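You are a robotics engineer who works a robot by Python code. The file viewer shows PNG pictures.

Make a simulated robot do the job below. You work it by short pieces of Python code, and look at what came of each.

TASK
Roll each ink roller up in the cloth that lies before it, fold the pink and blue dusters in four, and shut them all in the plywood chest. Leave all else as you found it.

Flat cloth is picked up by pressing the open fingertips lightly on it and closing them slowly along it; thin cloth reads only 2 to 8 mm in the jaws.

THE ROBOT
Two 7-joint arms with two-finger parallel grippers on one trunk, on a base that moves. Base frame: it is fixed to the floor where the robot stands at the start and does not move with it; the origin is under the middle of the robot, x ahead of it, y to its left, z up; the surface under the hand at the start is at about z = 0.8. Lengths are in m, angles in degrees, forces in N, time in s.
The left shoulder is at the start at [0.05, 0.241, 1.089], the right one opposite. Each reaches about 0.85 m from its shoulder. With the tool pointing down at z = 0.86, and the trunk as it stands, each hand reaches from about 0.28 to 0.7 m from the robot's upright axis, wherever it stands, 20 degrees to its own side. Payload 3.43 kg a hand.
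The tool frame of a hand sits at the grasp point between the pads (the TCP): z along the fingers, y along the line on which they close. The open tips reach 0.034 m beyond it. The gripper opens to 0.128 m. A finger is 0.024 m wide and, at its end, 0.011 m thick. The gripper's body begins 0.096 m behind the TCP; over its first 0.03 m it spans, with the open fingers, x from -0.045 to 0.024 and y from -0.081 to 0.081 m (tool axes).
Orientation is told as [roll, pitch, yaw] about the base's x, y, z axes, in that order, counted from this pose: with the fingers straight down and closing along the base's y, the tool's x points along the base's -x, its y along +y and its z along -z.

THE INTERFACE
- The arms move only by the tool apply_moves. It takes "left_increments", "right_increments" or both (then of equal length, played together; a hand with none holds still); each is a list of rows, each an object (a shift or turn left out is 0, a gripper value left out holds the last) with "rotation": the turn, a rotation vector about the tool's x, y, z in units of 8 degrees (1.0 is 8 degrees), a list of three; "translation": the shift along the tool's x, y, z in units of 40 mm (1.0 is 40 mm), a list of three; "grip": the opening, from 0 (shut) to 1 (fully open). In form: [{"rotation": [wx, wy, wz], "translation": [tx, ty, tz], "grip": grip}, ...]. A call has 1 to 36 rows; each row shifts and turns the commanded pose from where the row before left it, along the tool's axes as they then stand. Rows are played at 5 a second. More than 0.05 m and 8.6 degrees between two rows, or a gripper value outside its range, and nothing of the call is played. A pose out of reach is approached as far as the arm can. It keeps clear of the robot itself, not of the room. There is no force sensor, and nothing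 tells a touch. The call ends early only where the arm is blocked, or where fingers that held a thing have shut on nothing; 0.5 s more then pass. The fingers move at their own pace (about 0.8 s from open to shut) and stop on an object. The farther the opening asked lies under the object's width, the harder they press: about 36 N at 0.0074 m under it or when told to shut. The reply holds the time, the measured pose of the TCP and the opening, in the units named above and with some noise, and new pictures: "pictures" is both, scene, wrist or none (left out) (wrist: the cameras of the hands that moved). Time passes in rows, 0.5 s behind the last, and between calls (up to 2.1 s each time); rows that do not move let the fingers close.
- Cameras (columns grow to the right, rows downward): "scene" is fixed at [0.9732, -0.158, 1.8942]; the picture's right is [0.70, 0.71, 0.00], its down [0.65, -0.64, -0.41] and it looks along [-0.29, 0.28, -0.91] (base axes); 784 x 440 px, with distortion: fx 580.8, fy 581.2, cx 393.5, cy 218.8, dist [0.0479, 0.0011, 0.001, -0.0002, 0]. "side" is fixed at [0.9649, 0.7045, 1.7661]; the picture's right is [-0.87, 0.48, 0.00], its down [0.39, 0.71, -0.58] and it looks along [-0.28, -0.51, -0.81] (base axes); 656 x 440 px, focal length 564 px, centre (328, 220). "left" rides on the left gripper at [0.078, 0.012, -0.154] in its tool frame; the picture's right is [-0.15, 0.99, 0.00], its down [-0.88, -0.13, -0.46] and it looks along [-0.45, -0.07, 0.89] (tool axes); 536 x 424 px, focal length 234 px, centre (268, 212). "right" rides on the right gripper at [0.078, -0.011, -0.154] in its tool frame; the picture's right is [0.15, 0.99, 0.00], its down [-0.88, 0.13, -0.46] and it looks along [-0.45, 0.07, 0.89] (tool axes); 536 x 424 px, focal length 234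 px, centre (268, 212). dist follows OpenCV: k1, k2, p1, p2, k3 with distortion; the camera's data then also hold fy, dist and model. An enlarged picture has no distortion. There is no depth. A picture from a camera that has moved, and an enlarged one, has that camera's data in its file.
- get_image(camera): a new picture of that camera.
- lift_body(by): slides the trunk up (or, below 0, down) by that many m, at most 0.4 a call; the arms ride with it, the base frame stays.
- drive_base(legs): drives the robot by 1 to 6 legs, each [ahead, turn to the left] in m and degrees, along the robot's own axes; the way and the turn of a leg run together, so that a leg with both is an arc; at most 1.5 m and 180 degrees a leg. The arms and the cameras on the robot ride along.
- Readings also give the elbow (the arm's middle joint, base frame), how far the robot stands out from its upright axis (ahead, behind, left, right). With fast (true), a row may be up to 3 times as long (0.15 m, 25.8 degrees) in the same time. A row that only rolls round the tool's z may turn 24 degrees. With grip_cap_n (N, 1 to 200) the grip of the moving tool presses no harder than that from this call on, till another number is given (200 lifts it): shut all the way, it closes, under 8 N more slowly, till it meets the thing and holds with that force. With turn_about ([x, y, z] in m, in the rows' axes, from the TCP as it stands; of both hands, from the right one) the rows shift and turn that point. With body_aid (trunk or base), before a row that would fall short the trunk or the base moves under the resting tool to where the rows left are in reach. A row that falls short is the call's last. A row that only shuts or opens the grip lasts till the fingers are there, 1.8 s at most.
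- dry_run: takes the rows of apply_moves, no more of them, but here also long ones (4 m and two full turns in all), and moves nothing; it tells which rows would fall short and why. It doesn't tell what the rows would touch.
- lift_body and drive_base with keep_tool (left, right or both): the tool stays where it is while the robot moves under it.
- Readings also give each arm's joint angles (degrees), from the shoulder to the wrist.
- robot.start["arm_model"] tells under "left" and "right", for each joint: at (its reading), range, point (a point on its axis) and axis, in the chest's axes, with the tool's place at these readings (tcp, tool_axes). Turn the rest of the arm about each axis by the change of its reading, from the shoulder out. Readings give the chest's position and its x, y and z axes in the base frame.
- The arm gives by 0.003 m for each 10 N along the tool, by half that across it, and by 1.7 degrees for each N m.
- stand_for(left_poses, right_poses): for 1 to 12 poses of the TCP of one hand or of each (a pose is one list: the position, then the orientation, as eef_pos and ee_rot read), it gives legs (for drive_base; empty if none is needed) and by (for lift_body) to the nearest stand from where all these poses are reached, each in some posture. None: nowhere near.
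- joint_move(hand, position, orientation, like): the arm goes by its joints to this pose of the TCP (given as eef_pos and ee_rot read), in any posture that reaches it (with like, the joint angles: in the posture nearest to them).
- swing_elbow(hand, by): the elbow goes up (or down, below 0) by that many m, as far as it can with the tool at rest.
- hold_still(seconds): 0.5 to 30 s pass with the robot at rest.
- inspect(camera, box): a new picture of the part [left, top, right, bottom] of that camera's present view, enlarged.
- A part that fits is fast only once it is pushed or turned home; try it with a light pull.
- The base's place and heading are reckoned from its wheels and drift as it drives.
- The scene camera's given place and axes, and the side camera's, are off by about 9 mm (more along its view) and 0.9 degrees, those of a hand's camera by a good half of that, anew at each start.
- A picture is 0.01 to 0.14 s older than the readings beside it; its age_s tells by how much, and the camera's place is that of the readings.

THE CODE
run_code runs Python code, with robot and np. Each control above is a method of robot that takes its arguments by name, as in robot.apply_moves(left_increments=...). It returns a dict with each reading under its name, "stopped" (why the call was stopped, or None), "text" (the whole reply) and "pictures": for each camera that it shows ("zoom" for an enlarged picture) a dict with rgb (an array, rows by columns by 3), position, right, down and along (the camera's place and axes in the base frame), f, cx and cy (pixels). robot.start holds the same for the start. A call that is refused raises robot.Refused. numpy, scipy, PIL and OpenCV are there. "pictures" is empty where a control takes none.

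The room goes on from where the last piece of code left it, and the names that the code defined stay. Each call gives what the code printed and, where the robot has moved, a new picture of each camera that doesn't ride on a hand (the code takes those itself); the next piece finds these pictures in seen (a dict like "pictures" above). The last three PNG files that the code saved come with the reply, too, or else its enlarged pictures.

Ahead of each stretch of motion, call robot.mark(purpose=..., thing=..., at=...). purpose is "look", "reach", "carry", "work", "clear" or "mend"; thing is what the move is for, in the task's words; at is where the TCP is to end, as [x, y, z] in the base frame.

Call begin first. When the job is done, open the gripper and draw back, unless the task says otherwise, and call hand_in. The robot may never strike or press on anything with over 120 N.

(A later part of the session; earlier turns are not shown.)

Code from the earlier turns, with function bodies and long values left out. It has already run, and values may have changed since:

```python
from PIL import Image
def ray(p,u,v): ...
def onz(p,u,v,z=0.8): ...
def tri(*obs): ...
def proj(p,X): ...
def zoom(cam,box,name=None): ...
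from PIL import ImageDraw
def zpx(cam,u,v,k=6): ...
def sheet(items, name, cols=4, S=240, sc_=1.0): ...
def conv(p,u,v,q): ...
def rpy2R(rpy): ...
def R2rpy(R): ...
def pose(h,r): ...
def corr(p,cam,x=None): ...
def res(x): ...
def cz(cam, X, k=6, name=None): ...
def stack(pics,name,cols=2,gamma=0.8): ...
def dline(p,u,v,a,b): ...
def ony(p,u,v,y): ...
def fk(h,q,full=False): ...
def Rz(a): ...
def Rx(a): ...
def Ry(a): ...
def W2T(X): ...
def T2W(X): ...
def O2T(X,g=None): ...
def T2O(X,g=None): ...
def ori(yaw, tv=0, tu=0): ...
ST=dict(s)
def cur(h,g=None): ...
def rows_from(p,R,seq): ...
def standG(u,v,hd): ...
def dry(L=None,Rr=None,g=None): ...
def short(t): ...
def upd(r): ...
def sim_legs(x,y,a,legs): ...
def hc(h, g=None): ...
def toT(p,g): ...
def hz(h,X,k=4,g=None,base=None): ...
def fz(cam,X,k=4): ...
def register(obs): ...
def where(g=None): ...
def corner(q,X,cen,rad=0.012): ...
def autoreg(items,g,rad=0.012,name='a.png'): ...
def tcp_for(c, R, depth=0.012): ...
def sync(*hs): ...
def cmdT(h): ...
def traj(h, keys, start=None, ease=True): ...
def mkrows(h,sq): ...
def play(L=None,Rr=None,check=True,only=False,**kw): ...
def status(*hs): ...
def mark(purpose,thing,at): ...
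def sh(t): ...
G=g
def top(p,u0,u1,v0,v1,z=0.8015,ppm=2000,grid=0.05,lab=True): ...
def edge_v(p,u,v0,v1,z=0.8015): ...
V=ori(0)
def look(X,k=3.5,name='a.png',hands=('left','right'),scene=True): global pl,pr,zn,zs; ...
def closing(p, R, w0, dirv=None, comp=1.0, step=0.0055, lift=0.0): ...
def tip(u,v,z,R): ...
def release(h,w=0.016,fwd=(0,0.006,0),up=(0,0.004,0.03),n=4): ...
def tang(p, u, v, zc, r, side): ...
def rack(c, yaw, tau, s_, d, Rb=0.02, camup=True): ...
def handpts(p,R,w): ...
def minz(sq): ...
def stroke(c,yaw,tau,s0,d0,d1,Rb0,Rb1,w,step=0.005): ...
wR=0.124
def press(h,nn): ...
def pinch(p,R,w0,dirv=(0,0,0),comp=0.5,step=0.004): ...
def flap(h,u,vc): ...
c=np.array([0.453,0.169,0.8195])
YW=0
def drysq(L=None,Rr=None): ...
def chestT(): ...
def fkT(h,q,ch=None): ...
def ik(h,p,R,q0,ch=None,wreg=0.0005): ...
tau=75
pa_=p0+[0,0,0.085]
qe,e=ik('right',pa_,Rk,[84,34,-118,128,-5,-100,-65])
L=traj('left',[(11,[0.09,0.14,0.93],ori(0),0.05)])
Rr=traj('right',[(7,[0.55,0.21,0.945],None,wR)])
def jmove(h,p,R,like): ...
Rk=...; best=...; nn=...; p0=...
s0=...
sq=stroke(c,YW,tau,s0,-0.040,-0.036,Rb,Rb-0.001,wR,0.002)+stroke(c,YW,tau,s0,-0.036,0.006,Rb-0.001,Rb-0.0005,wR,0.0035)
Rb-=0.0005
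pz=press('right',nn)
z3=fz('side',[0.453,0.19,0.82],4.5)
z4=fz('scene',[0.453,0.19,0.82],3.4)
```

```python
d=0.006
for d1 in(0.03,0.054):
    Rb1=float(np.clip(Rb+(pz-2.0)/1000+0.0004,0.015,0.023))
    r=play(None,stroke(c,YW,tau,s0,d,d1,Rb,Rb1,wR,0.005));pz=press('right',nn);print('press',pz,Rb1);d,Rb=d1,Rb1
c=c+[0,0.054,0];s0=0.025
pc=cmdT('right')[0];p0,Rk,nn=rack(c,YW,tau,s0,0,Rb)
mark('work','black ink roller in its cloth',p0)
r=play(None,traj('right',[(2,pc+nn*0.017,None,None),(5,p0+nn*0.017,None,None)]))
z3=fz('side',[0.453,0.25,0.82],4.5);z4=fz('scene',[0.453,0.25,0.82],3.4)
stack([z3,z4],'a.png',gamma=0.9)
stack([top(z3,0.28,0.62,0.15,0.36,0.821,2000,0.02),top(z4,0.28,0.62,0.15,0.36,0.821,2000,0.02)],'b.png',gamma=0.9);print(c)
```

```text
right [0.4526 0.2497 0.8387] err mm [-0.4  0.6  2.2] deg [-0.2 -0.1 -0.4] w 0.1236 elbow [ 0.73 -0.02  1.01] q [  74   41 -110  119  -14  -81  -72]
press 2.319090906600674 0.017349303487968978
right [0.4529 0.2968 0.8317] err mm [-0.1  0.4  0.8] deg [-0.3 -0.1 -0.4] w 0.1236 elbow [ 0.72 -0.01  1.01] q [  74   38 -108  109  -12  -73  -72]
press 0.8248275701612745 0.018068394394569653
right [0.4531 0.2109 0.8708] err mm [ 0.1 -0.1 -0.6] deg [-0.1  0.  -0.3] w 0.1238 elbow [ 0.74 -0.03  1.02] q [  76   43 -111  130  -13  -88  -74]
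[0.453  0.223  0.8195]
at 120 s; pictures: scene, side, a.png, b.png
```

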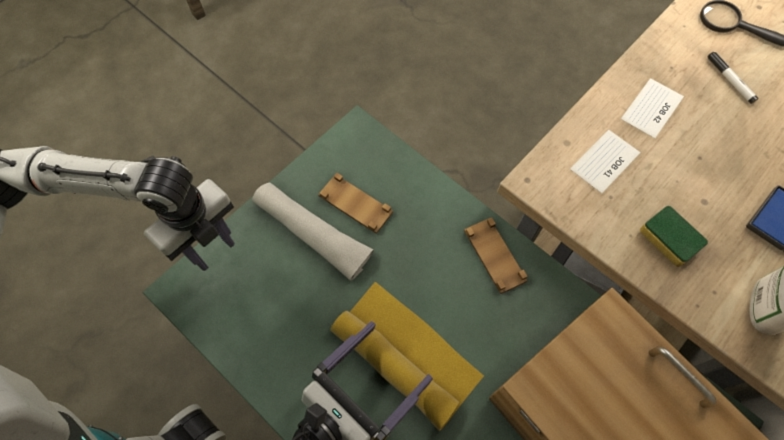

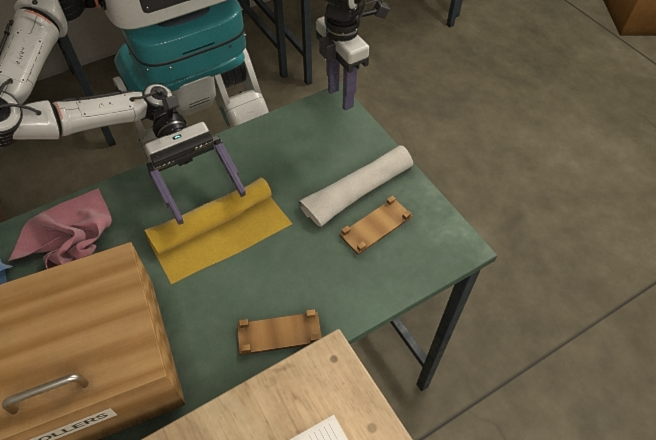

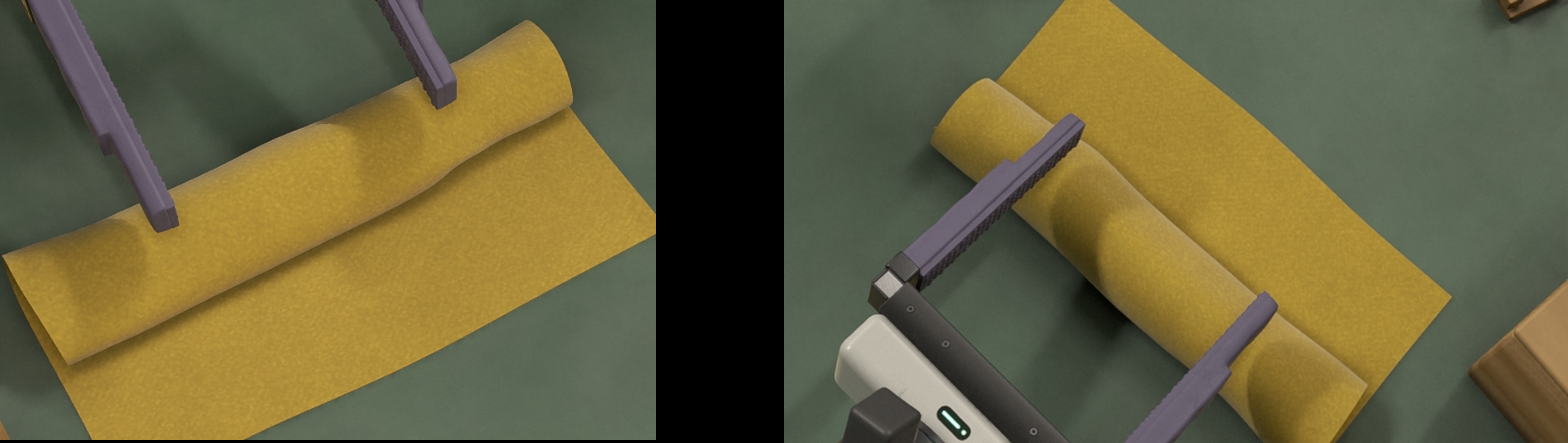

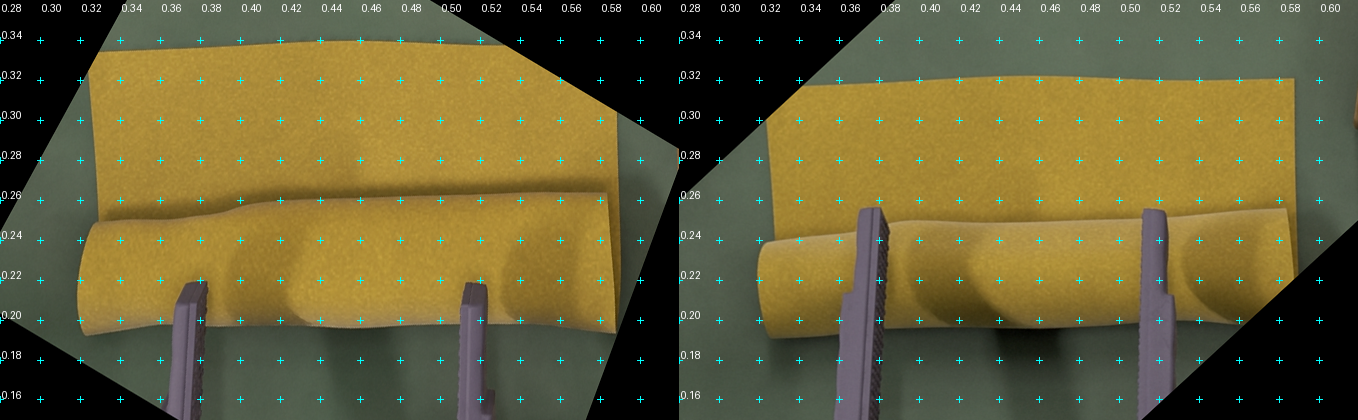

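```python
c=np.array([0.453,0.2215,0.8195]);s0=0.025;Rb=0.0172
p0,Rk,nn=rack(c,YW,tau,s0,0,Rb)
mark('work','black ink roller in its cloth',rack(c,YW,tau,s0,0.094,Rb)[0])
r=play(None,traj('right',[(4,p0,Rk,None)]));pz=press('right',nn);print('press',pz);d=0
for d1 in(0.047,0.094):
    Rb1=float(np.clip(Rb+(pz-2.2)/1000,0.015,0.023))
    r=play(None,stroke(c,YW,tau,s0,d,d1,Rb,Rb1,wR,0.0055));pz=press('right',nn);print('press',pz,Rb1);d,Rb=d1,Rb1
pc=cmdT('right')[0]
mark('clear','black ink roller in its cloth',pc+[0,-0.04,0.06])
r=play(None,traj('right',[(3,pc+nn*0.02,None,None),(4,pc+[0,-0.04,0.06],None,None)]))
z3=fz('side',[0.453,0.31,0.82],4.0);z4=fz('scene',[0.453,0.31,0.82],3.4)
stack([z3,z4],'a.png',gamma=0.9)
stack([top(z3,0.28,0.62,0.2,0.4,0.821,2000,0.02),top(z4,0.28,0.62,0.2,0.4,0.821,2000,0.02)],'b.png',gamma=0.9)
```

```text
right [0.4528 0.2054 0.8552] err mm [-0.2  0.5  1. ] deg [ 0.2 -0.  -0.2] w 0.1238 elbow [ 0.74 -0.03  1.01] q [  74   43 -112  129  -16  -88  -73]
press 1.1287890555273468
right [0.4525 0.2975 0.8447] err mm [-0.5  0.4  3.7] deg [ 0.1  0.1 -0.4] w 0.1236 elbow [ 0.72 -0.01  1.02] q [  76   38 -109  110  -11  -73  -72]
press 3.708290966603113 0.016128789055527348
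right [0.4527 0.39   0.8322] err mm [-0.3  0.2  1.9] deg [-0.5 -0.3 -0.5] w 0.1236 elbow [0.68 0.01 1.02] q [  76   31 -106   88   -8  -58  -72]
press 1.9229342884225926 0.01763708002213046
right [0.4532 0.3496 0.8897] err mm [ 0.2 -0.2 -0.6] deg [-0.1 -0.  -0.2] w 0.1238 elbow [0.71 0.   1.05] q [  83   37 -106  104   -2  -66  -76]
at 128 s; pictures: scene, side, a.png, b.png
```

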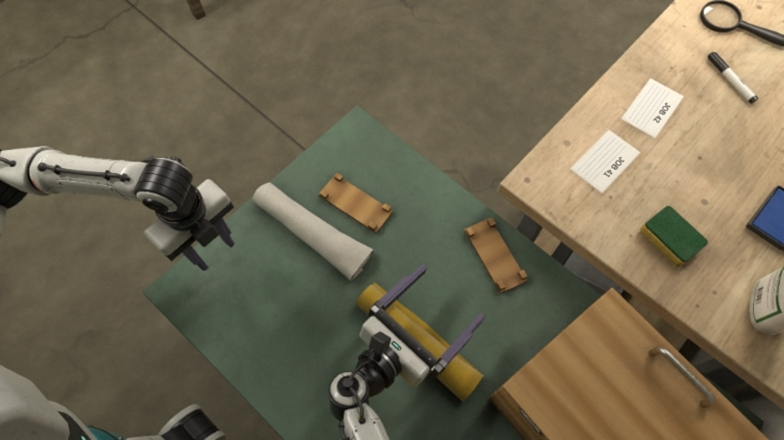

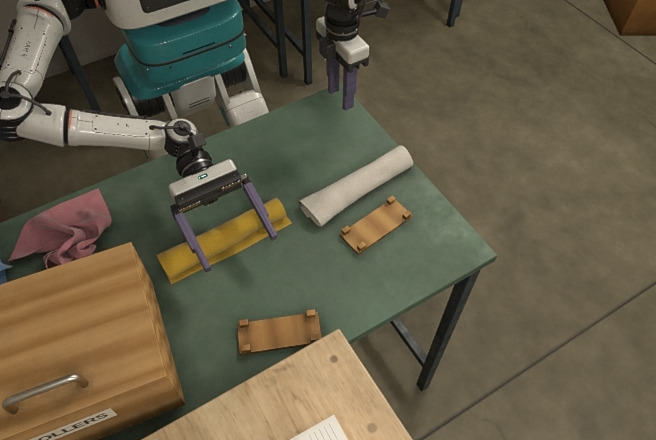

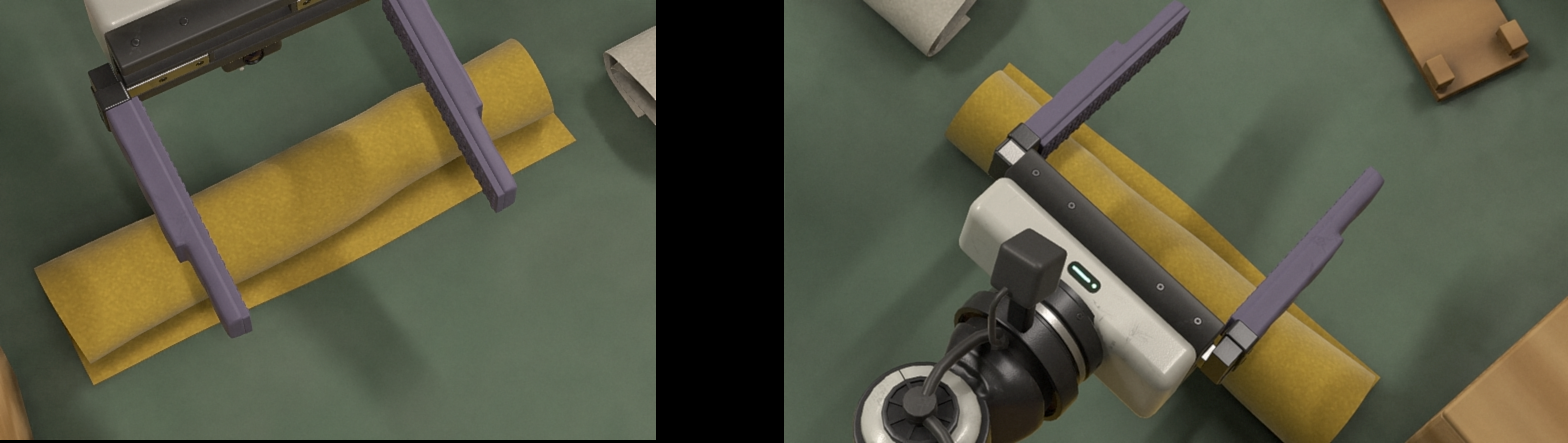

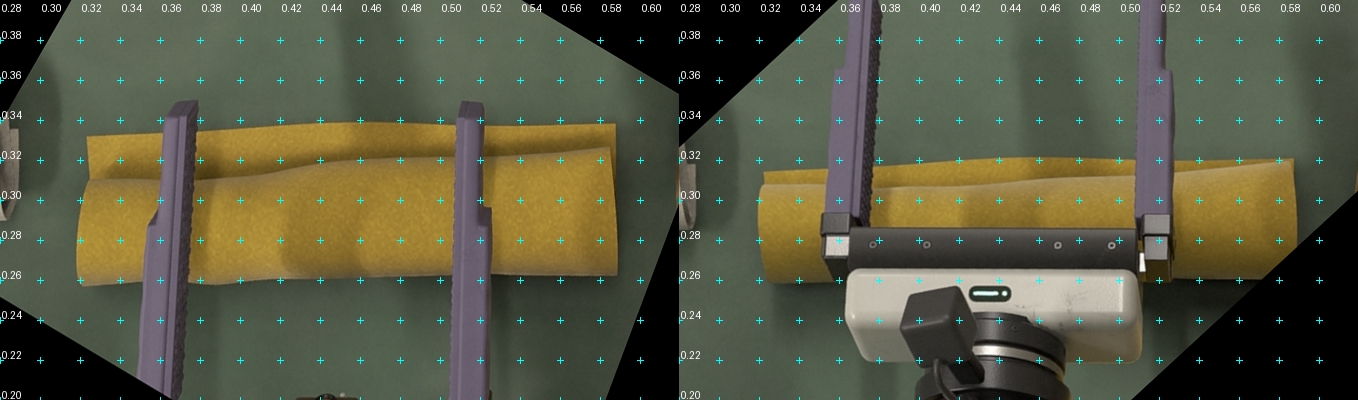

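```python
c=np.array([0.453,0.285,0.8195]);s0=-0.015;Rb=0.0178
p0,Rk,nn=rack(c,0.5,tau,s0,0,Rb)
mark('mend','black ink roller in its cloth',rack(c,0.5,tau,s0,0.038,Rb)[0])
r=play(None,traj('right',[(4,p0+nn*0.014,Rk,None),(3,p0,Rk,None)]));pz=press('right',nn);print('press',pz)
Rb1=float(np.clip(Rb+(pz-2.2)/1000,0.015,0.023))
r=play(None,stroke(c,0.5,tau,s0,0,0.038,Rb,Rb1,wR,0.0045));pz=press('right',nn);print('press',pz,Rb1)
pc=cmdT('right')[0]
mark('clear','black ink roller in its cloth',pc+[0,0,0.04])
r=play(None,traj('right',[(4,pc+[0,0,0.007],None,None),(4,pc+[0,0,0.04],None,None)]))
z3=fz('side',[0.453,0.32,0.82],4.0);z4=fz('scene',[0.453,0.32,0.82],3.4)
stack([z3,z4],'a.png',gamma=0.9)
stack([top(z3,0.28,0.62,0.2,0.4,0.821,2000,0.02),top(z4,0.28,0.62,0.2,0.4,0.821,2000,0.02)],'b.png',gamma=0.9)
```

```text
right [0.4529 0.308  0.8464] err mm [0.1 0.8 2. ] deg [ 0.1  0.1 -0.4] w 0.1236 elbow [ 0.72 -0.01  1.02] q [  76   38 -108  108  -11  -71  -72]
press 2.1279378032856795
right [0.4528 0.3823 0.8368] err mm [0.7 0.4 2.3] deg [-0.3 -0.  -0.5] w 0.1238 elbow [0.69 0.01 1.02] q [  78   32 -108   90   -8  -59  -71]
press 2.3326073673458456 0.01772793780328568
right [0.4529 0.3815 0.8737] err mm [ 0.7 -0.4 -0.8] deg [-0.2 -0.  -0.3] w 0.1238 elbow [0.7  0.01 1.04] q [  81   34 -106   95   -3  -60  -75]
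at 133 s; pictures: scene, side, a.png, b.png
```

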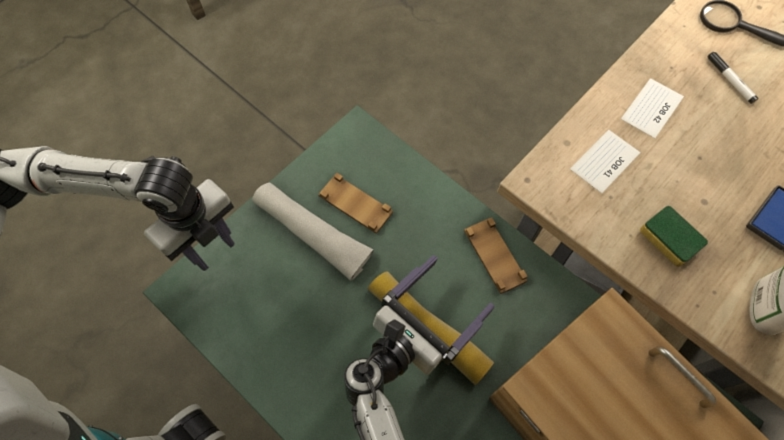

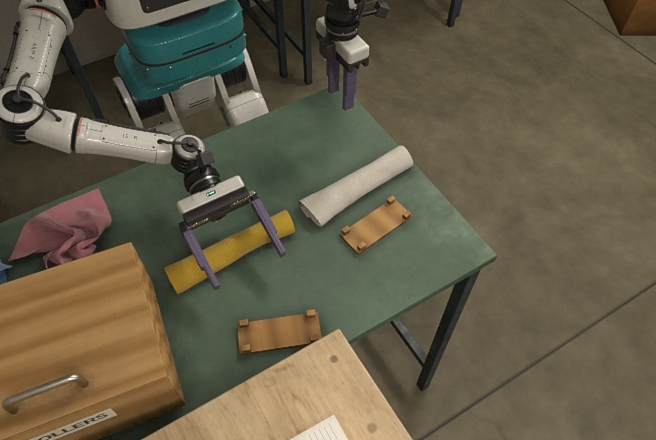

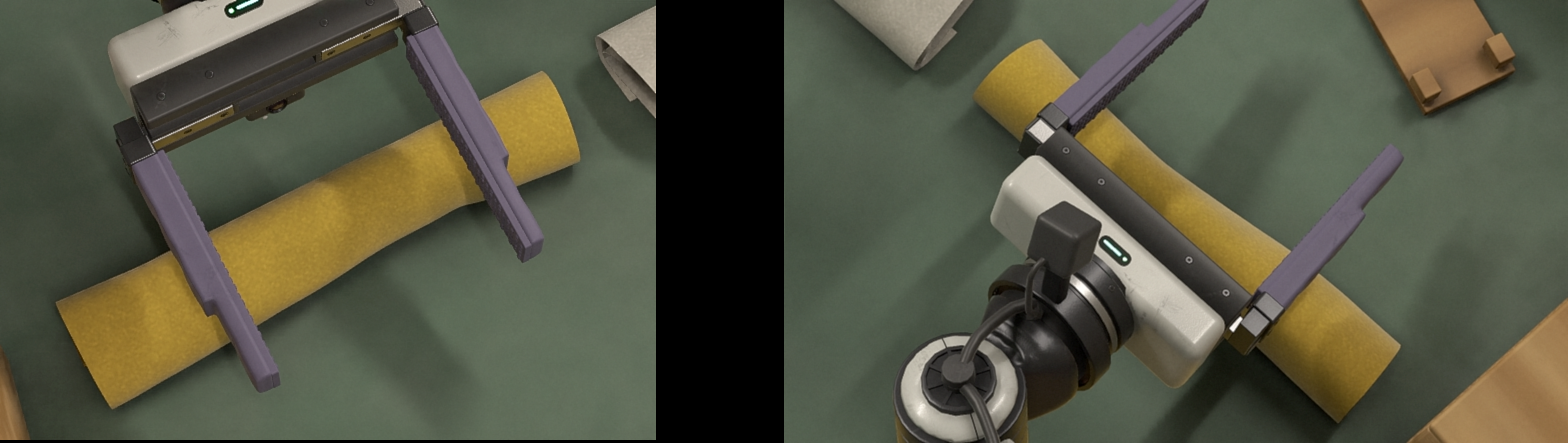

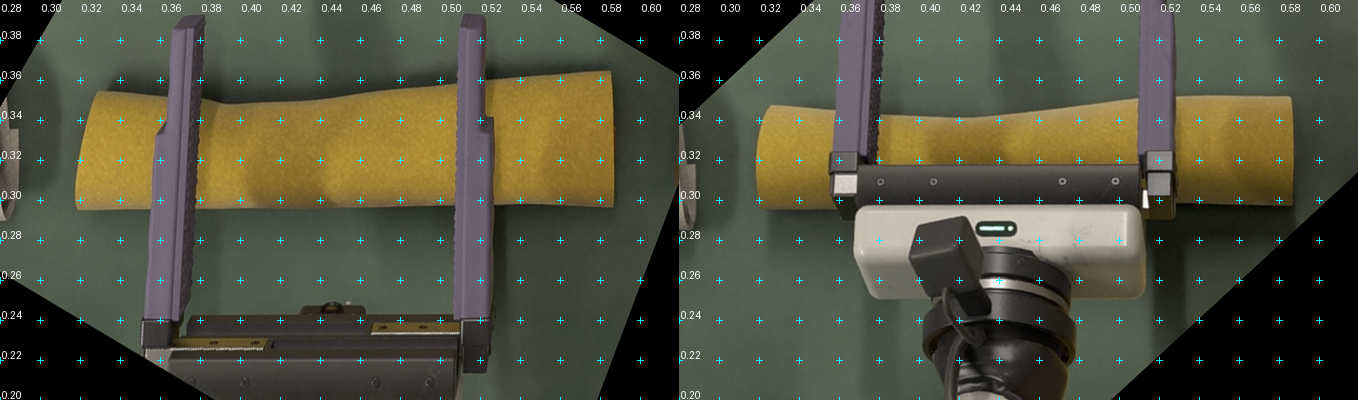

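```python
Rh=ori(195,0,12)
Rr=traj('right',[(10,[0.55,0.27,0.97],ori(245,35),0.09),(14,[0.80,0.11,0.99],Rh,0.05)])
print(minz(Rr))
mark('reach','pink duster',[0.82,0.11,0.84])
r=play(None,Rr)
pr=hc('right');Image.fromarray(pr['rgb']).resize((1072,848),Image.LANCZOS).save('a.png')
zs=fz('side',[0.74,0.12,0.81],4)
stack([top(pr,0.58,1.10,-0.03,0.32,0.805,1500),top(zs,0.58,1.10,-0.03,0.32,0.805,1500)],'b.png',gamma=0.85)
```

```text
[0.857 0.863 0.87  0.878 0.887 0.896 0.905 0.913 0.919 0.922 0.925 0.928 0.931 0.934 0.937 0.94  0.943 0.946 0.948 0.95  0.952 0.952 0.952 0.952]
right [0.7999 0.1082 0.9884] err mm [-0.1 -1.8 -1.6] deg [ 0.2  0.2 -0.3] w 0.0504 elbow [ 0.83 -0.17  1.13] q [ 114   76  -95   95   86 -111  -88]
at 139 s; pictures: scene, side, a.png, b.png
```

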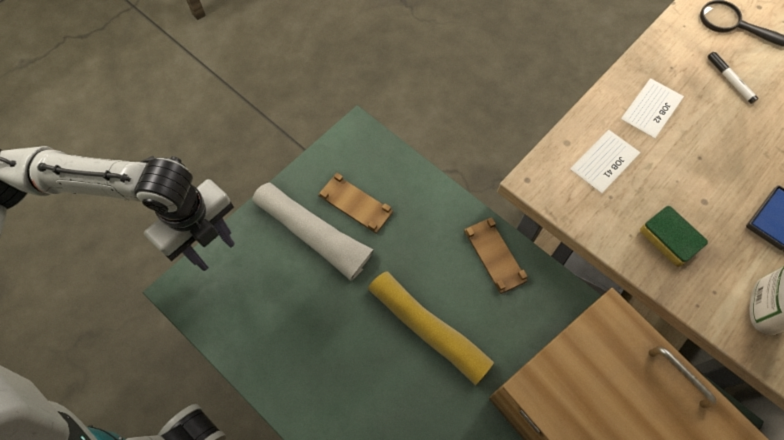

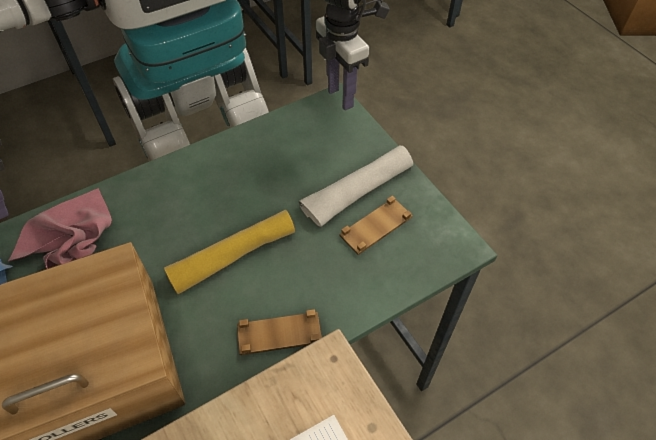

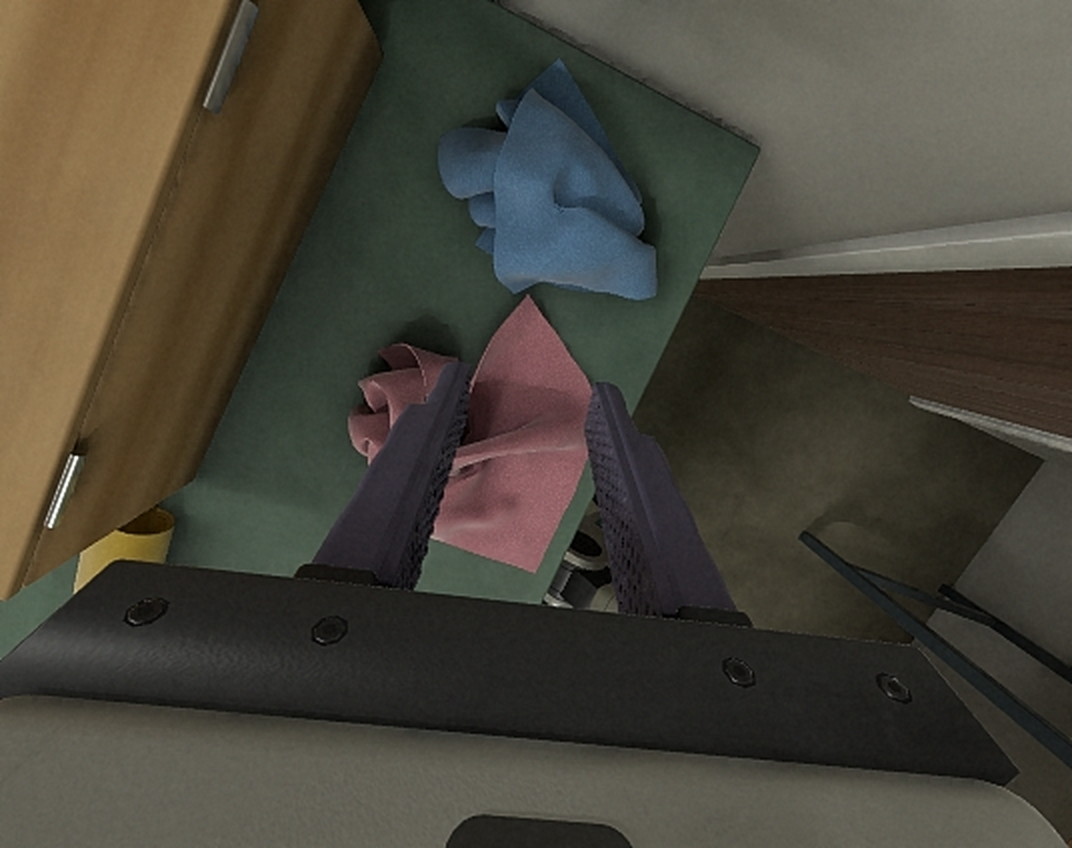

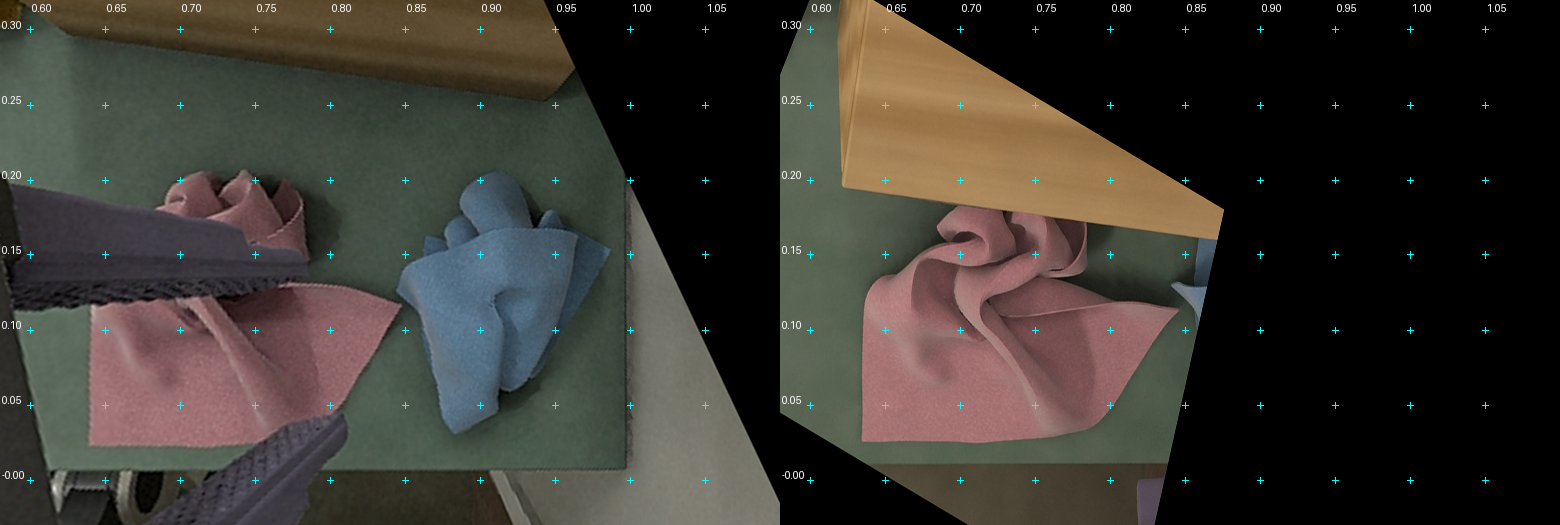

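```python
zb=hz('right',[0.915,0.12,0.81],2.9,base=pr);zp=hz('right',[0.76,0.10,0.81],2.6,base=pr)
def big(p,name,k=2,gamma=0.75):
    im=Image.fromarray(((p['rgb']/255.)**gamma*255).astype(np.uint8));im.resize((int(im.width*k),int(im.height*k)),Image.LANCZOS).save(name)
big(zb,'a.png',2,0.65);big(zp,'b.png');zs=fz('side',[0.75,0.11,0.81],5.5);big(zs,'c.png',1.6)
print('chest corners',onz(pr,191,27,0.8),onz(pr,98,241,0.8),'table corner',onz(pr,380,74,0.8))
```

```text
chest corners [0.9451 0.2552 0.8   ] [0.6221 0.2968 0.8   ] table corner [0.9998 0.0061 0.8   ]
at 139 s; pictures: a.png, b.png, c.png
```

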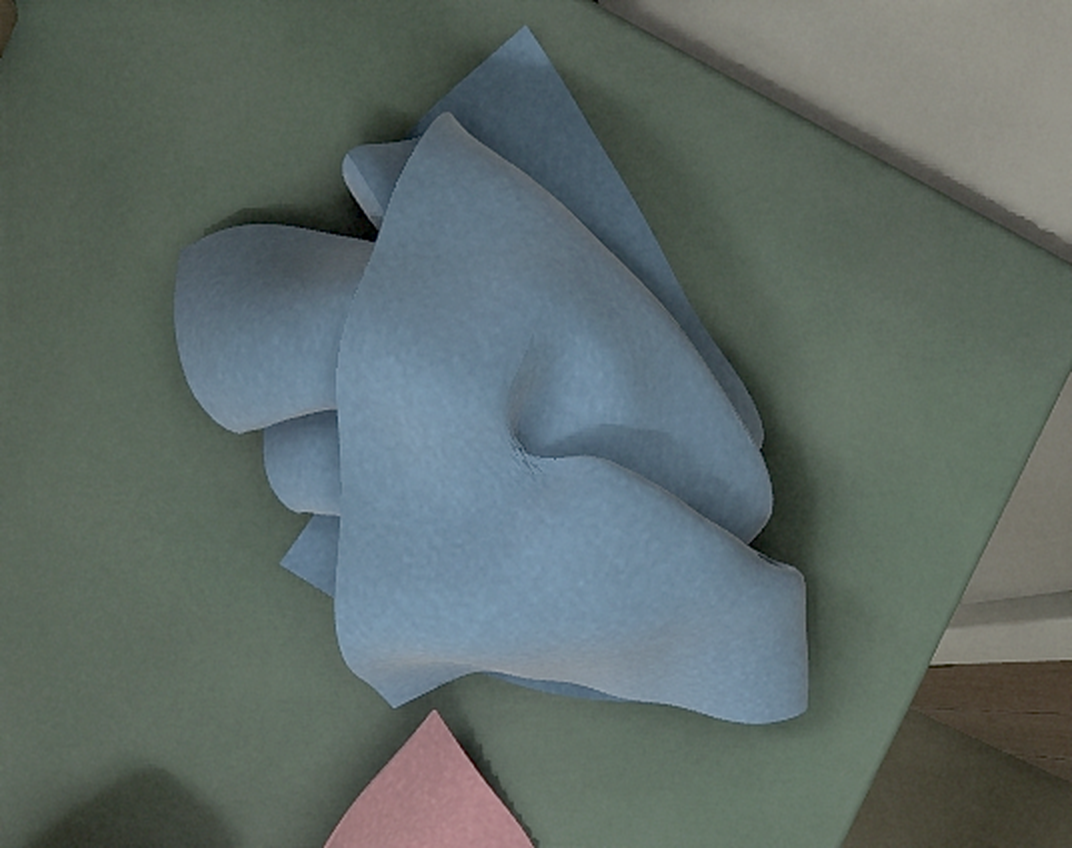

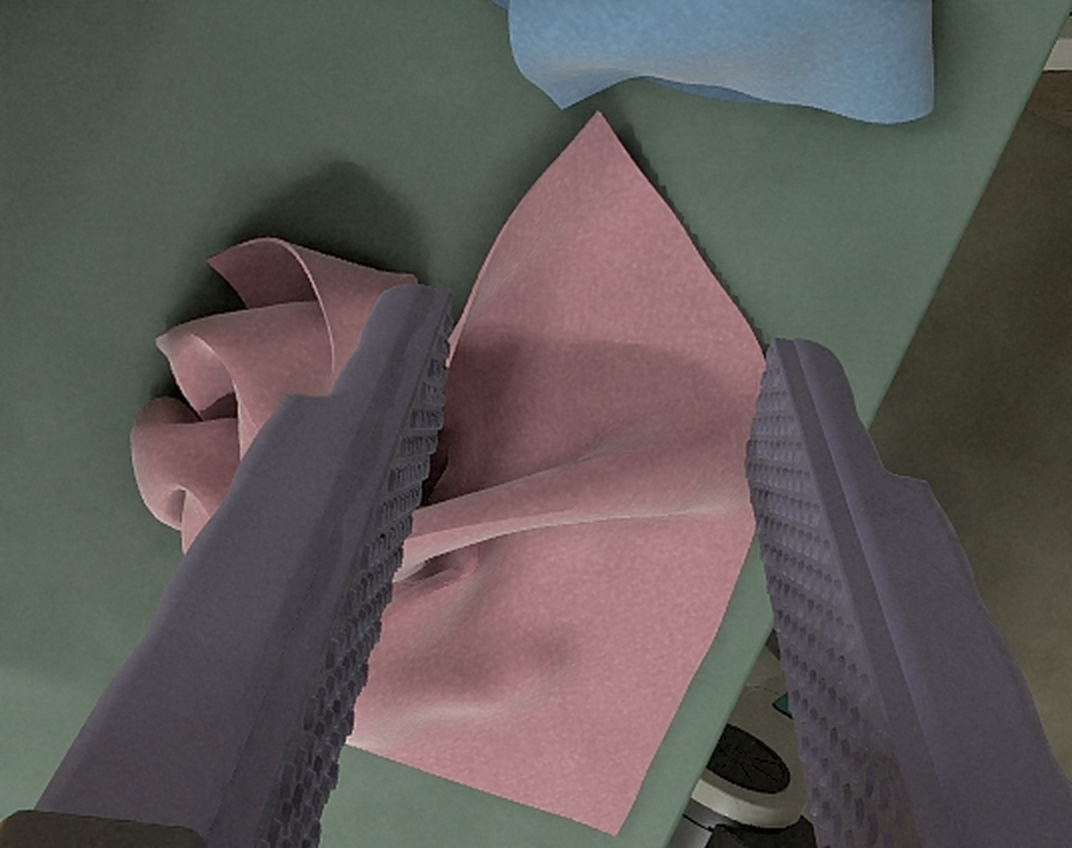

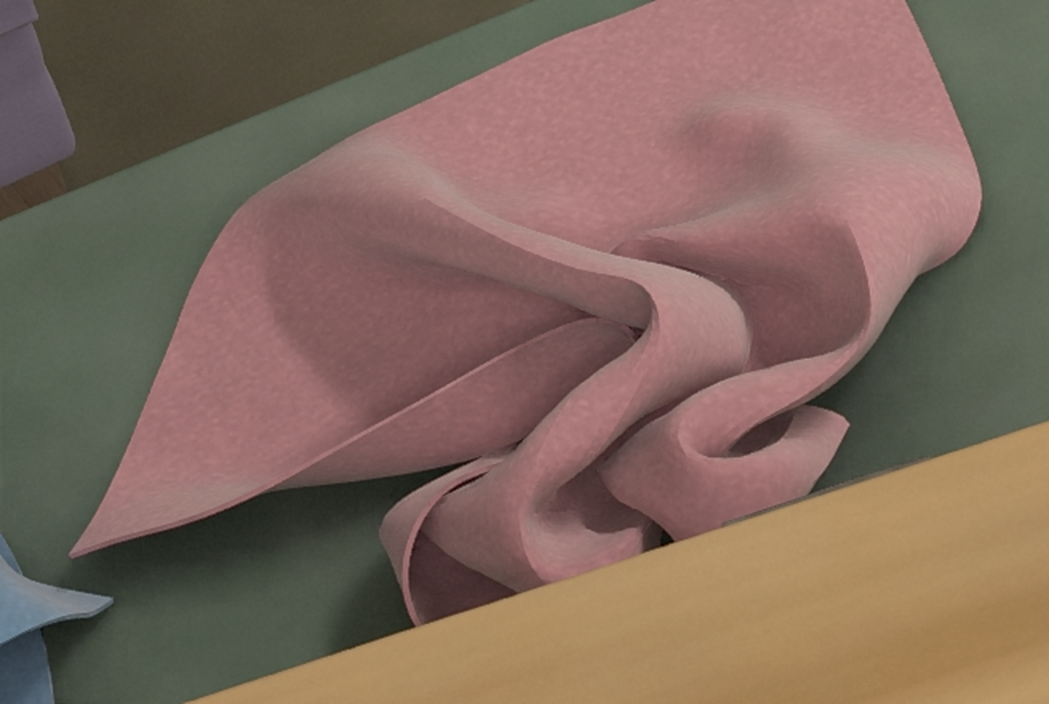

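```python
print('c2',tri((zp,299,55.5),(zs,71/1.6,556/1.6)),'blue corner',tri((zp,281,54.5),(zs,113/1.6,601/1.6)))
print('c1',onz(zp,308,417.5,0.8015),'edge',onz(zp,380,180,0.8015),onz(zs,200/1.6,272/1.6,0.8015),'wall foot',onz(zs,270/1.6,490/1.6,0.8015))
k1=fz('scene',[0.17,0.415,0.81],6);k2=fz('side',[0.17,0.415,0.81],6);k3=fz('scene',[0.456,0.524,0.81],6);k4=fz('side',[0.456,0.524,0.81],6)
stack([k1,k2,k3,k4],'a.png')
g=standG(0.308,-0.256,57)
Rc2=ori(180+58);pc2=np.array([0.795,0.098,0.835]);pc1=np.array([0.675,0.058,0.835])
print(cur('left',g)[0],cur('right',g)[0])
L=[(pc1+[0,0,0.06],ori(0)),(pc1,ori(0)),(pc1+[-0.03,0,0.12],ori(0)),([0.41,0.2,1.05],ori(0)),([0.41,0.22,1.07],ori(0)),([0.41,0.08,0.92],ori(0)),([0.41,0.17,0.85],ori(0,-30))]
Rr=[(pc2+[0,0,0.06],Rc2),(pc2,Rc2),(pc2+[0,0,0.12],ori(200)),([0.59,0.2,1.05],ori(180)),([0.59,0.22,1.07],ori(180)),([0.59,0.08,0.92],ori(180)),([0.59,0.17,0.85],ori(180,-30))]
print(sh(dry(L,Rr,g)))
```

```text
c2 (array([0.8463, 0.1164, 0.8078]), [0.0012357243094161916, 0.0012357243094161484]) blue corner (array([0.8432, 0.1253, 0.7984]), [0.0010436404867052522, 0.0010436404867052347])
c1 [0.6375 0.0222 0.8015] edge [0.8007 0.0448 0.8015] [0.8026 0.0469 0.8015] wall foot [0.8038 0.116  0.8015]
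[0.3757 0.227  0.9296] [ 0.956  -0.1819  0.9884]
right hand would fall short: row 7 (row 7: the arm is stretched; short by 0.018 m and 5.0 degrees)
at 139 s; pictures: scene, side, a.png
```

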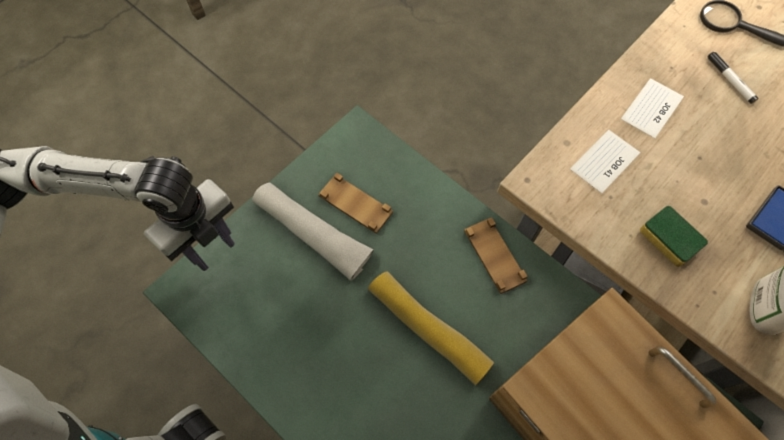

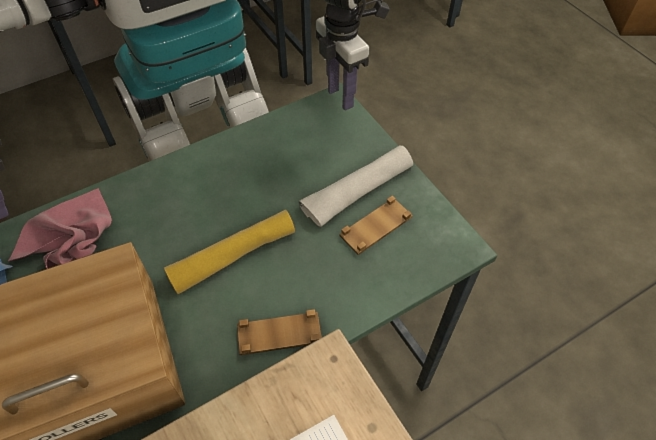

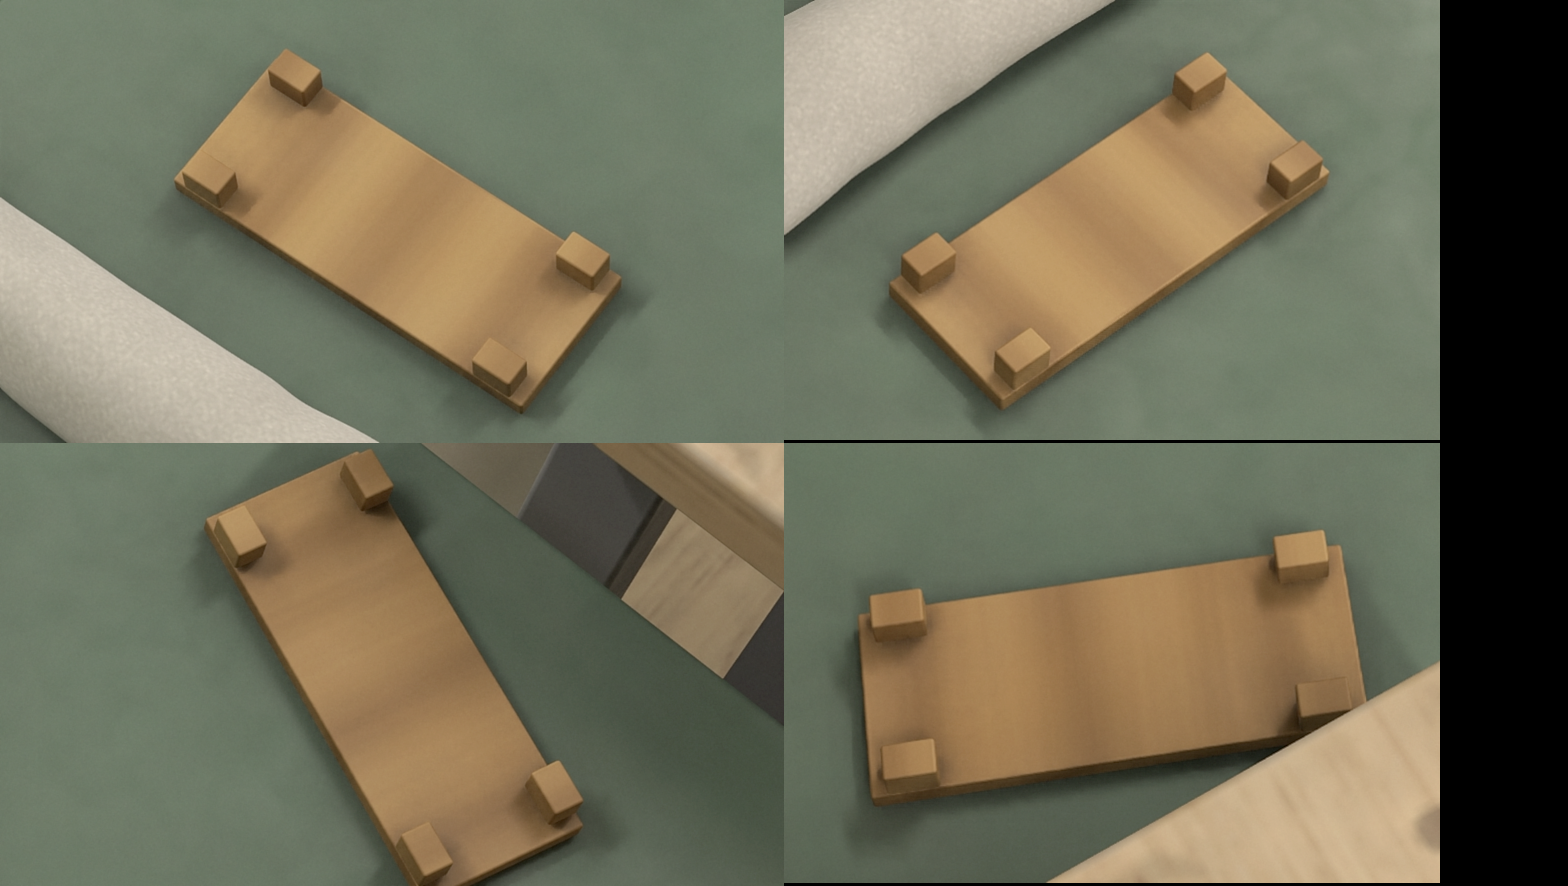

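```python
LM={}
for n,o in {'rA':[(k1,210,175),(k2,1200-784,74)],'rB':[(k1,295,68),(k2,1295-784,161)],'rC':[(k1,583,252),(k2,1022-784,349)],'rD':[(k1,499,359),(k2,929-784,254)],
 'bA':[(k3,240,529-443),(k4,1300-784,544-443)],'bC':[(k3,556,786-443),(k4,909-784,753-443)],'bD':[(k3,426,849-443),(k4,897-784,604-443)]}.items():
    LM[n],e=tri(*o);print(n,LM[n],round(e[0],4))
LM['chestNR']=np.array([0.9451,0.2552,0.8]);LM['c1']=np.array([0.6375,0.0222,0.8015]);LM['c2']=np.array([0.8463,0.1164,0.8078])
mark('reach','pink duster',pc1)
r=upd(robot.drive_base(legs=[[0.05,-31]],keep_tool='right'));print(r['text'],where());sync()
pl,pr=hc('left'),hc('right');stack([pl,pr],'a.png')
for h,p in(('left',pl),('right',pr)):
    print(h,{n:proj(p,X)[0].round().tolist() for n,X in LM.items()})
```

```text
rA [0.1139 0.3834 0.818 ] 0.0003
rB [0.1075 0.4322 0.8203] 0.0004
rC [0.2297 0.4485 0.8205] 0.0003
rD [0.2358 0.4002 0.8198] 0.0002
bA [0.3892 0.5231 0.8208] 0.0001
bC [0.5219 0.5227 0.8213] 0.0001
bD [0.504  0.4775 0.8203] 0.0002
clock: 143.8
left_eef_pos: [0.7097, -0.0221, 0.9298]
left_ee_rot: [0.0, 0.2, -26.8]
left_width: 0.0499
left_joint angles: [90.6, 45.8, -76.5, 105.7, 94.2, -103.5, -29.5]
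left_elbow: [0.42, -0.056, 1.095]
right_eef_pos: [1.1553, -0.1095, 0.9888]
right_ee_rot: [3.3, 11.7, -160.4]
right_width: 0.0504
right_joint angles: [106.3, 30.4, -92.1, 74.4, 89.9, -102.3, -93.8]
right_elbow: [1.177, -0.4, 1.165]
trunk travel left (down, up): [-0.259, 0.142]
robot x, y, heading: [0.694, -0.5086, 62.7]
stands out: [0.63, 0.28, 0.52, 0.44]
chest position: [0.6943, -0.5092, 1.088]
chest axes: [[0.4535, 0.8913, 0.0001], [-0.8913, 0.4535, 0.0001], [0.0, -0.0001, 1.0]] [ 0.3091 -0.2529 58.1033]
left {'rA': [192.0, -320.0], 'rB': [246.0, -468.0], 'rC': [390.0, -190.0], 'rD': [333.0, -107.0], 'bA': [567.0, -36.0], 'bC': [593.0, 103.0], 'bD': [538.0, 120.0], 'chestNR': [460.0, 370.0], 'c1': [277.0, 344.0], 'c2': [378.0, 378.0]}
right {'rA': [-19.0, 467.0], 'rB': [-52.0, 467.0], 'rC': [-57.0, 419.0], 'rD': [-24.0, 421.0], 'bA': [-109.0, 334.0], 'bC': [-106.0, 258.0], 'bD': [-67.0, 279.0], 'chestNR': [189.0, 29.0], 'c1': [266.0, 287.0], 'c2': [262.0, 149.0]}
at 144 s; pictures: scene, side, a.png
```

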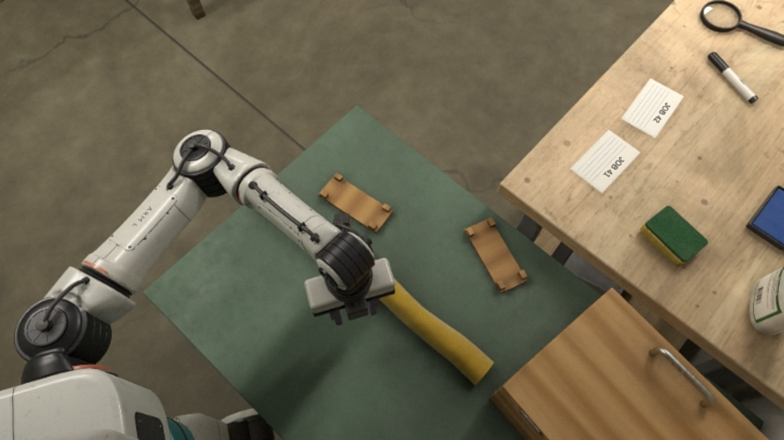

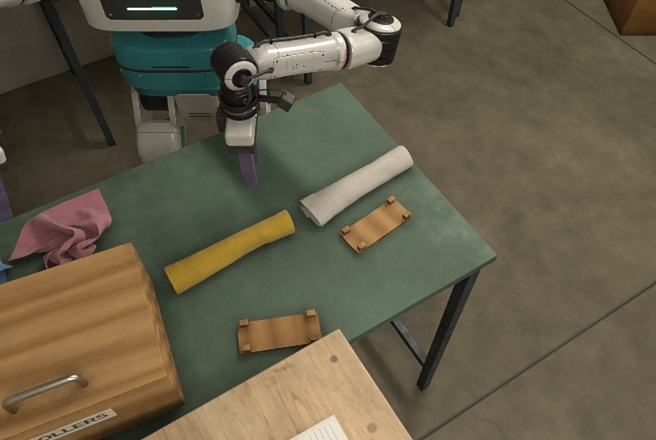

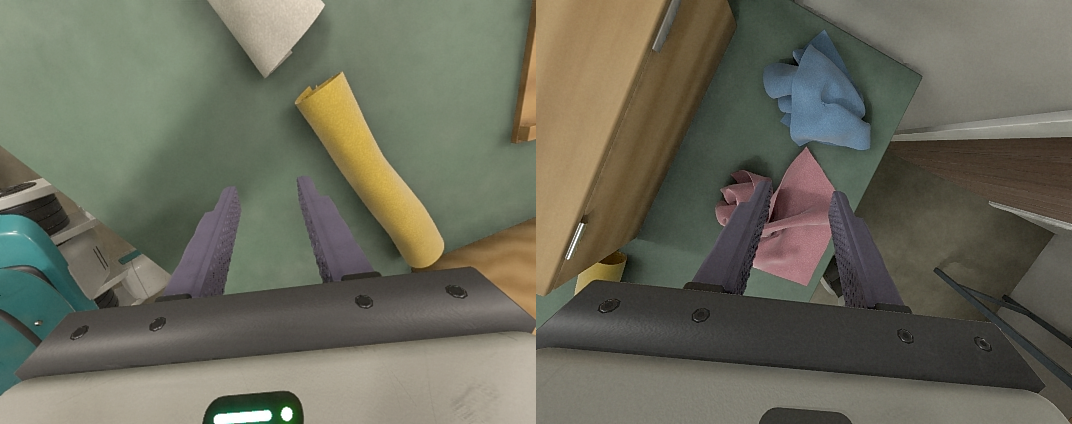

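```python
LM['tabR']=np.array([0.9998,0.0061,0.8])
rawR=corr(robot.get_image(camera='right')['pictures']['right'],'right')
g=register([(rawR,270,286,LM['c1']),(rawR,271,147,LM['c2']),(rawR,199,26,LM['chestNR']),(rawR,386,76,LM['tabR'])]);print(g,where(g))
def tipview(h,cam,g,k=6):
    p,R=cur(h,g);w=ST[h+'_width'];q=fz(cam,p+R@[0,0,0.02],k)
    im=Image.fromarray(q['rgb']);d=ImageDraw.Draw(im);C={}
    for sg in(-1,1):
        for j,(x,y) in enumerate([(-.012,0),(.012,0),(.012,.011),(-.012,.011)]):
            t=np.array([x,sg*(w/2+y),0.034]);c=proj(q,p+R@t)[0];C[(sg,j)]=t
            d.ellipse([c[0]-1,c[1]-1,c[0]+1,c[1]+1],fill='cyan' if j<2 else 'yellow')
    return q,im,C
q,im,C=tipview('left','side',g);it=[]
b_=hc('right',g)
for n in('c1','c2','chestNR'):
    z=hz('right',LM[n],5,g,base=b_);it.append((z,*proj(z,LM[n])[0],n))
sheet(it,'b.png',3,100,3);im.crop((200,120,456,320)).resize((768,600),Image.LANCZOS).save('a.png')
```

```text
resid mm [-0.2  0.7  1.3 -1.1 -1.   0.6 -0.2 -0.1]
{'a': np.float64(-3.6909542029940337), 't': array([-0.3513,  0.2996,  0.    ])} [ 0.3085 -0.2527 59.009 ]
at 144 s; pictures: b.png, a.png
```

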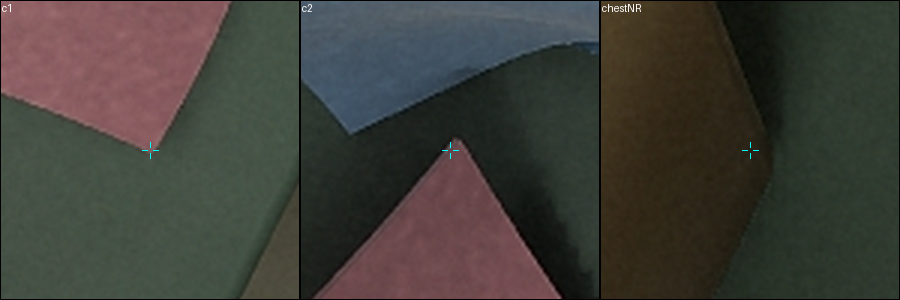

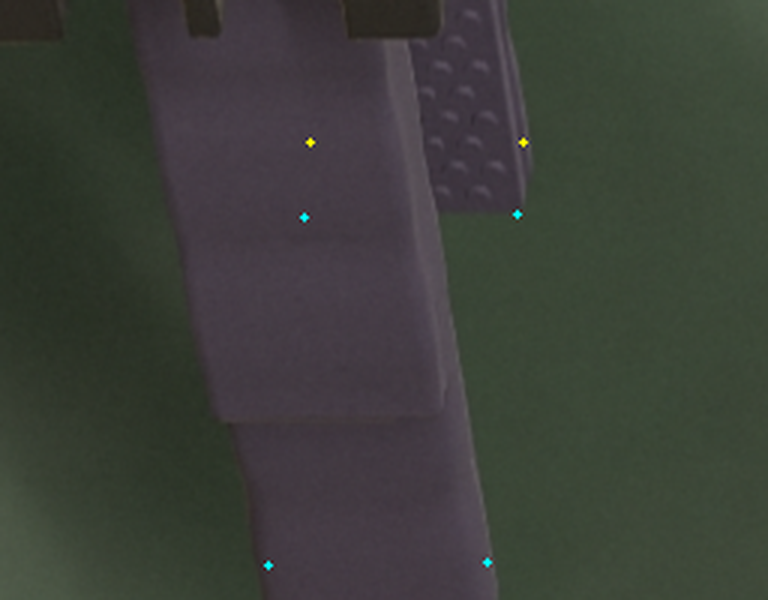

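```python
G=g
def dirv(a): return np.array([np.cos(np.radians(a)),np.sin(np.radians(a)),0])
wa,wb=0.046,0.044
a=np.array([0.671,0.023+0.010+wa/2,0.8328])
e=np.array([-0.536,-0.844,0]);b=LM['c2']+e*0.042+dirv(151)*(0.010+wb/2);b[2]=0.8328;Rb2=ori(241)
print(a,b)
L=traj('left',[(14,a+[-0.015,0.003,0.05],V,wa),(4,a+[0,0,0.008],None,None),(3,a,None,None)])
Rr=traj('right',[(14,b+[0,0,0.05],Rb2,wb),(4,b+[0,0,0.008],None,None),(3,b,None,None)])
mark('reach','pink duster',a)
r=play(L,Rr)
look([0.73,0.08,0.82],scene=False)
```

```text
[0.671  0.056  0.8328] [0.7958 0.0965 0.8328]
DRY 21 left hand would fall short: row 18 (row 18: the arm would meet the robot's body; short by 0.008 m and 0.0 degrees; no clear posture reaches the last pose from here; it does with the base 0.1 m ahead and 0.0 to the left; it does with the tool turned by [11.0, -10.0, 0.0] degrees about the base axes; with body_aid the robot looks for a place from which the rows are in reach)
at 144 s; pictures: scene, side, a.png
```

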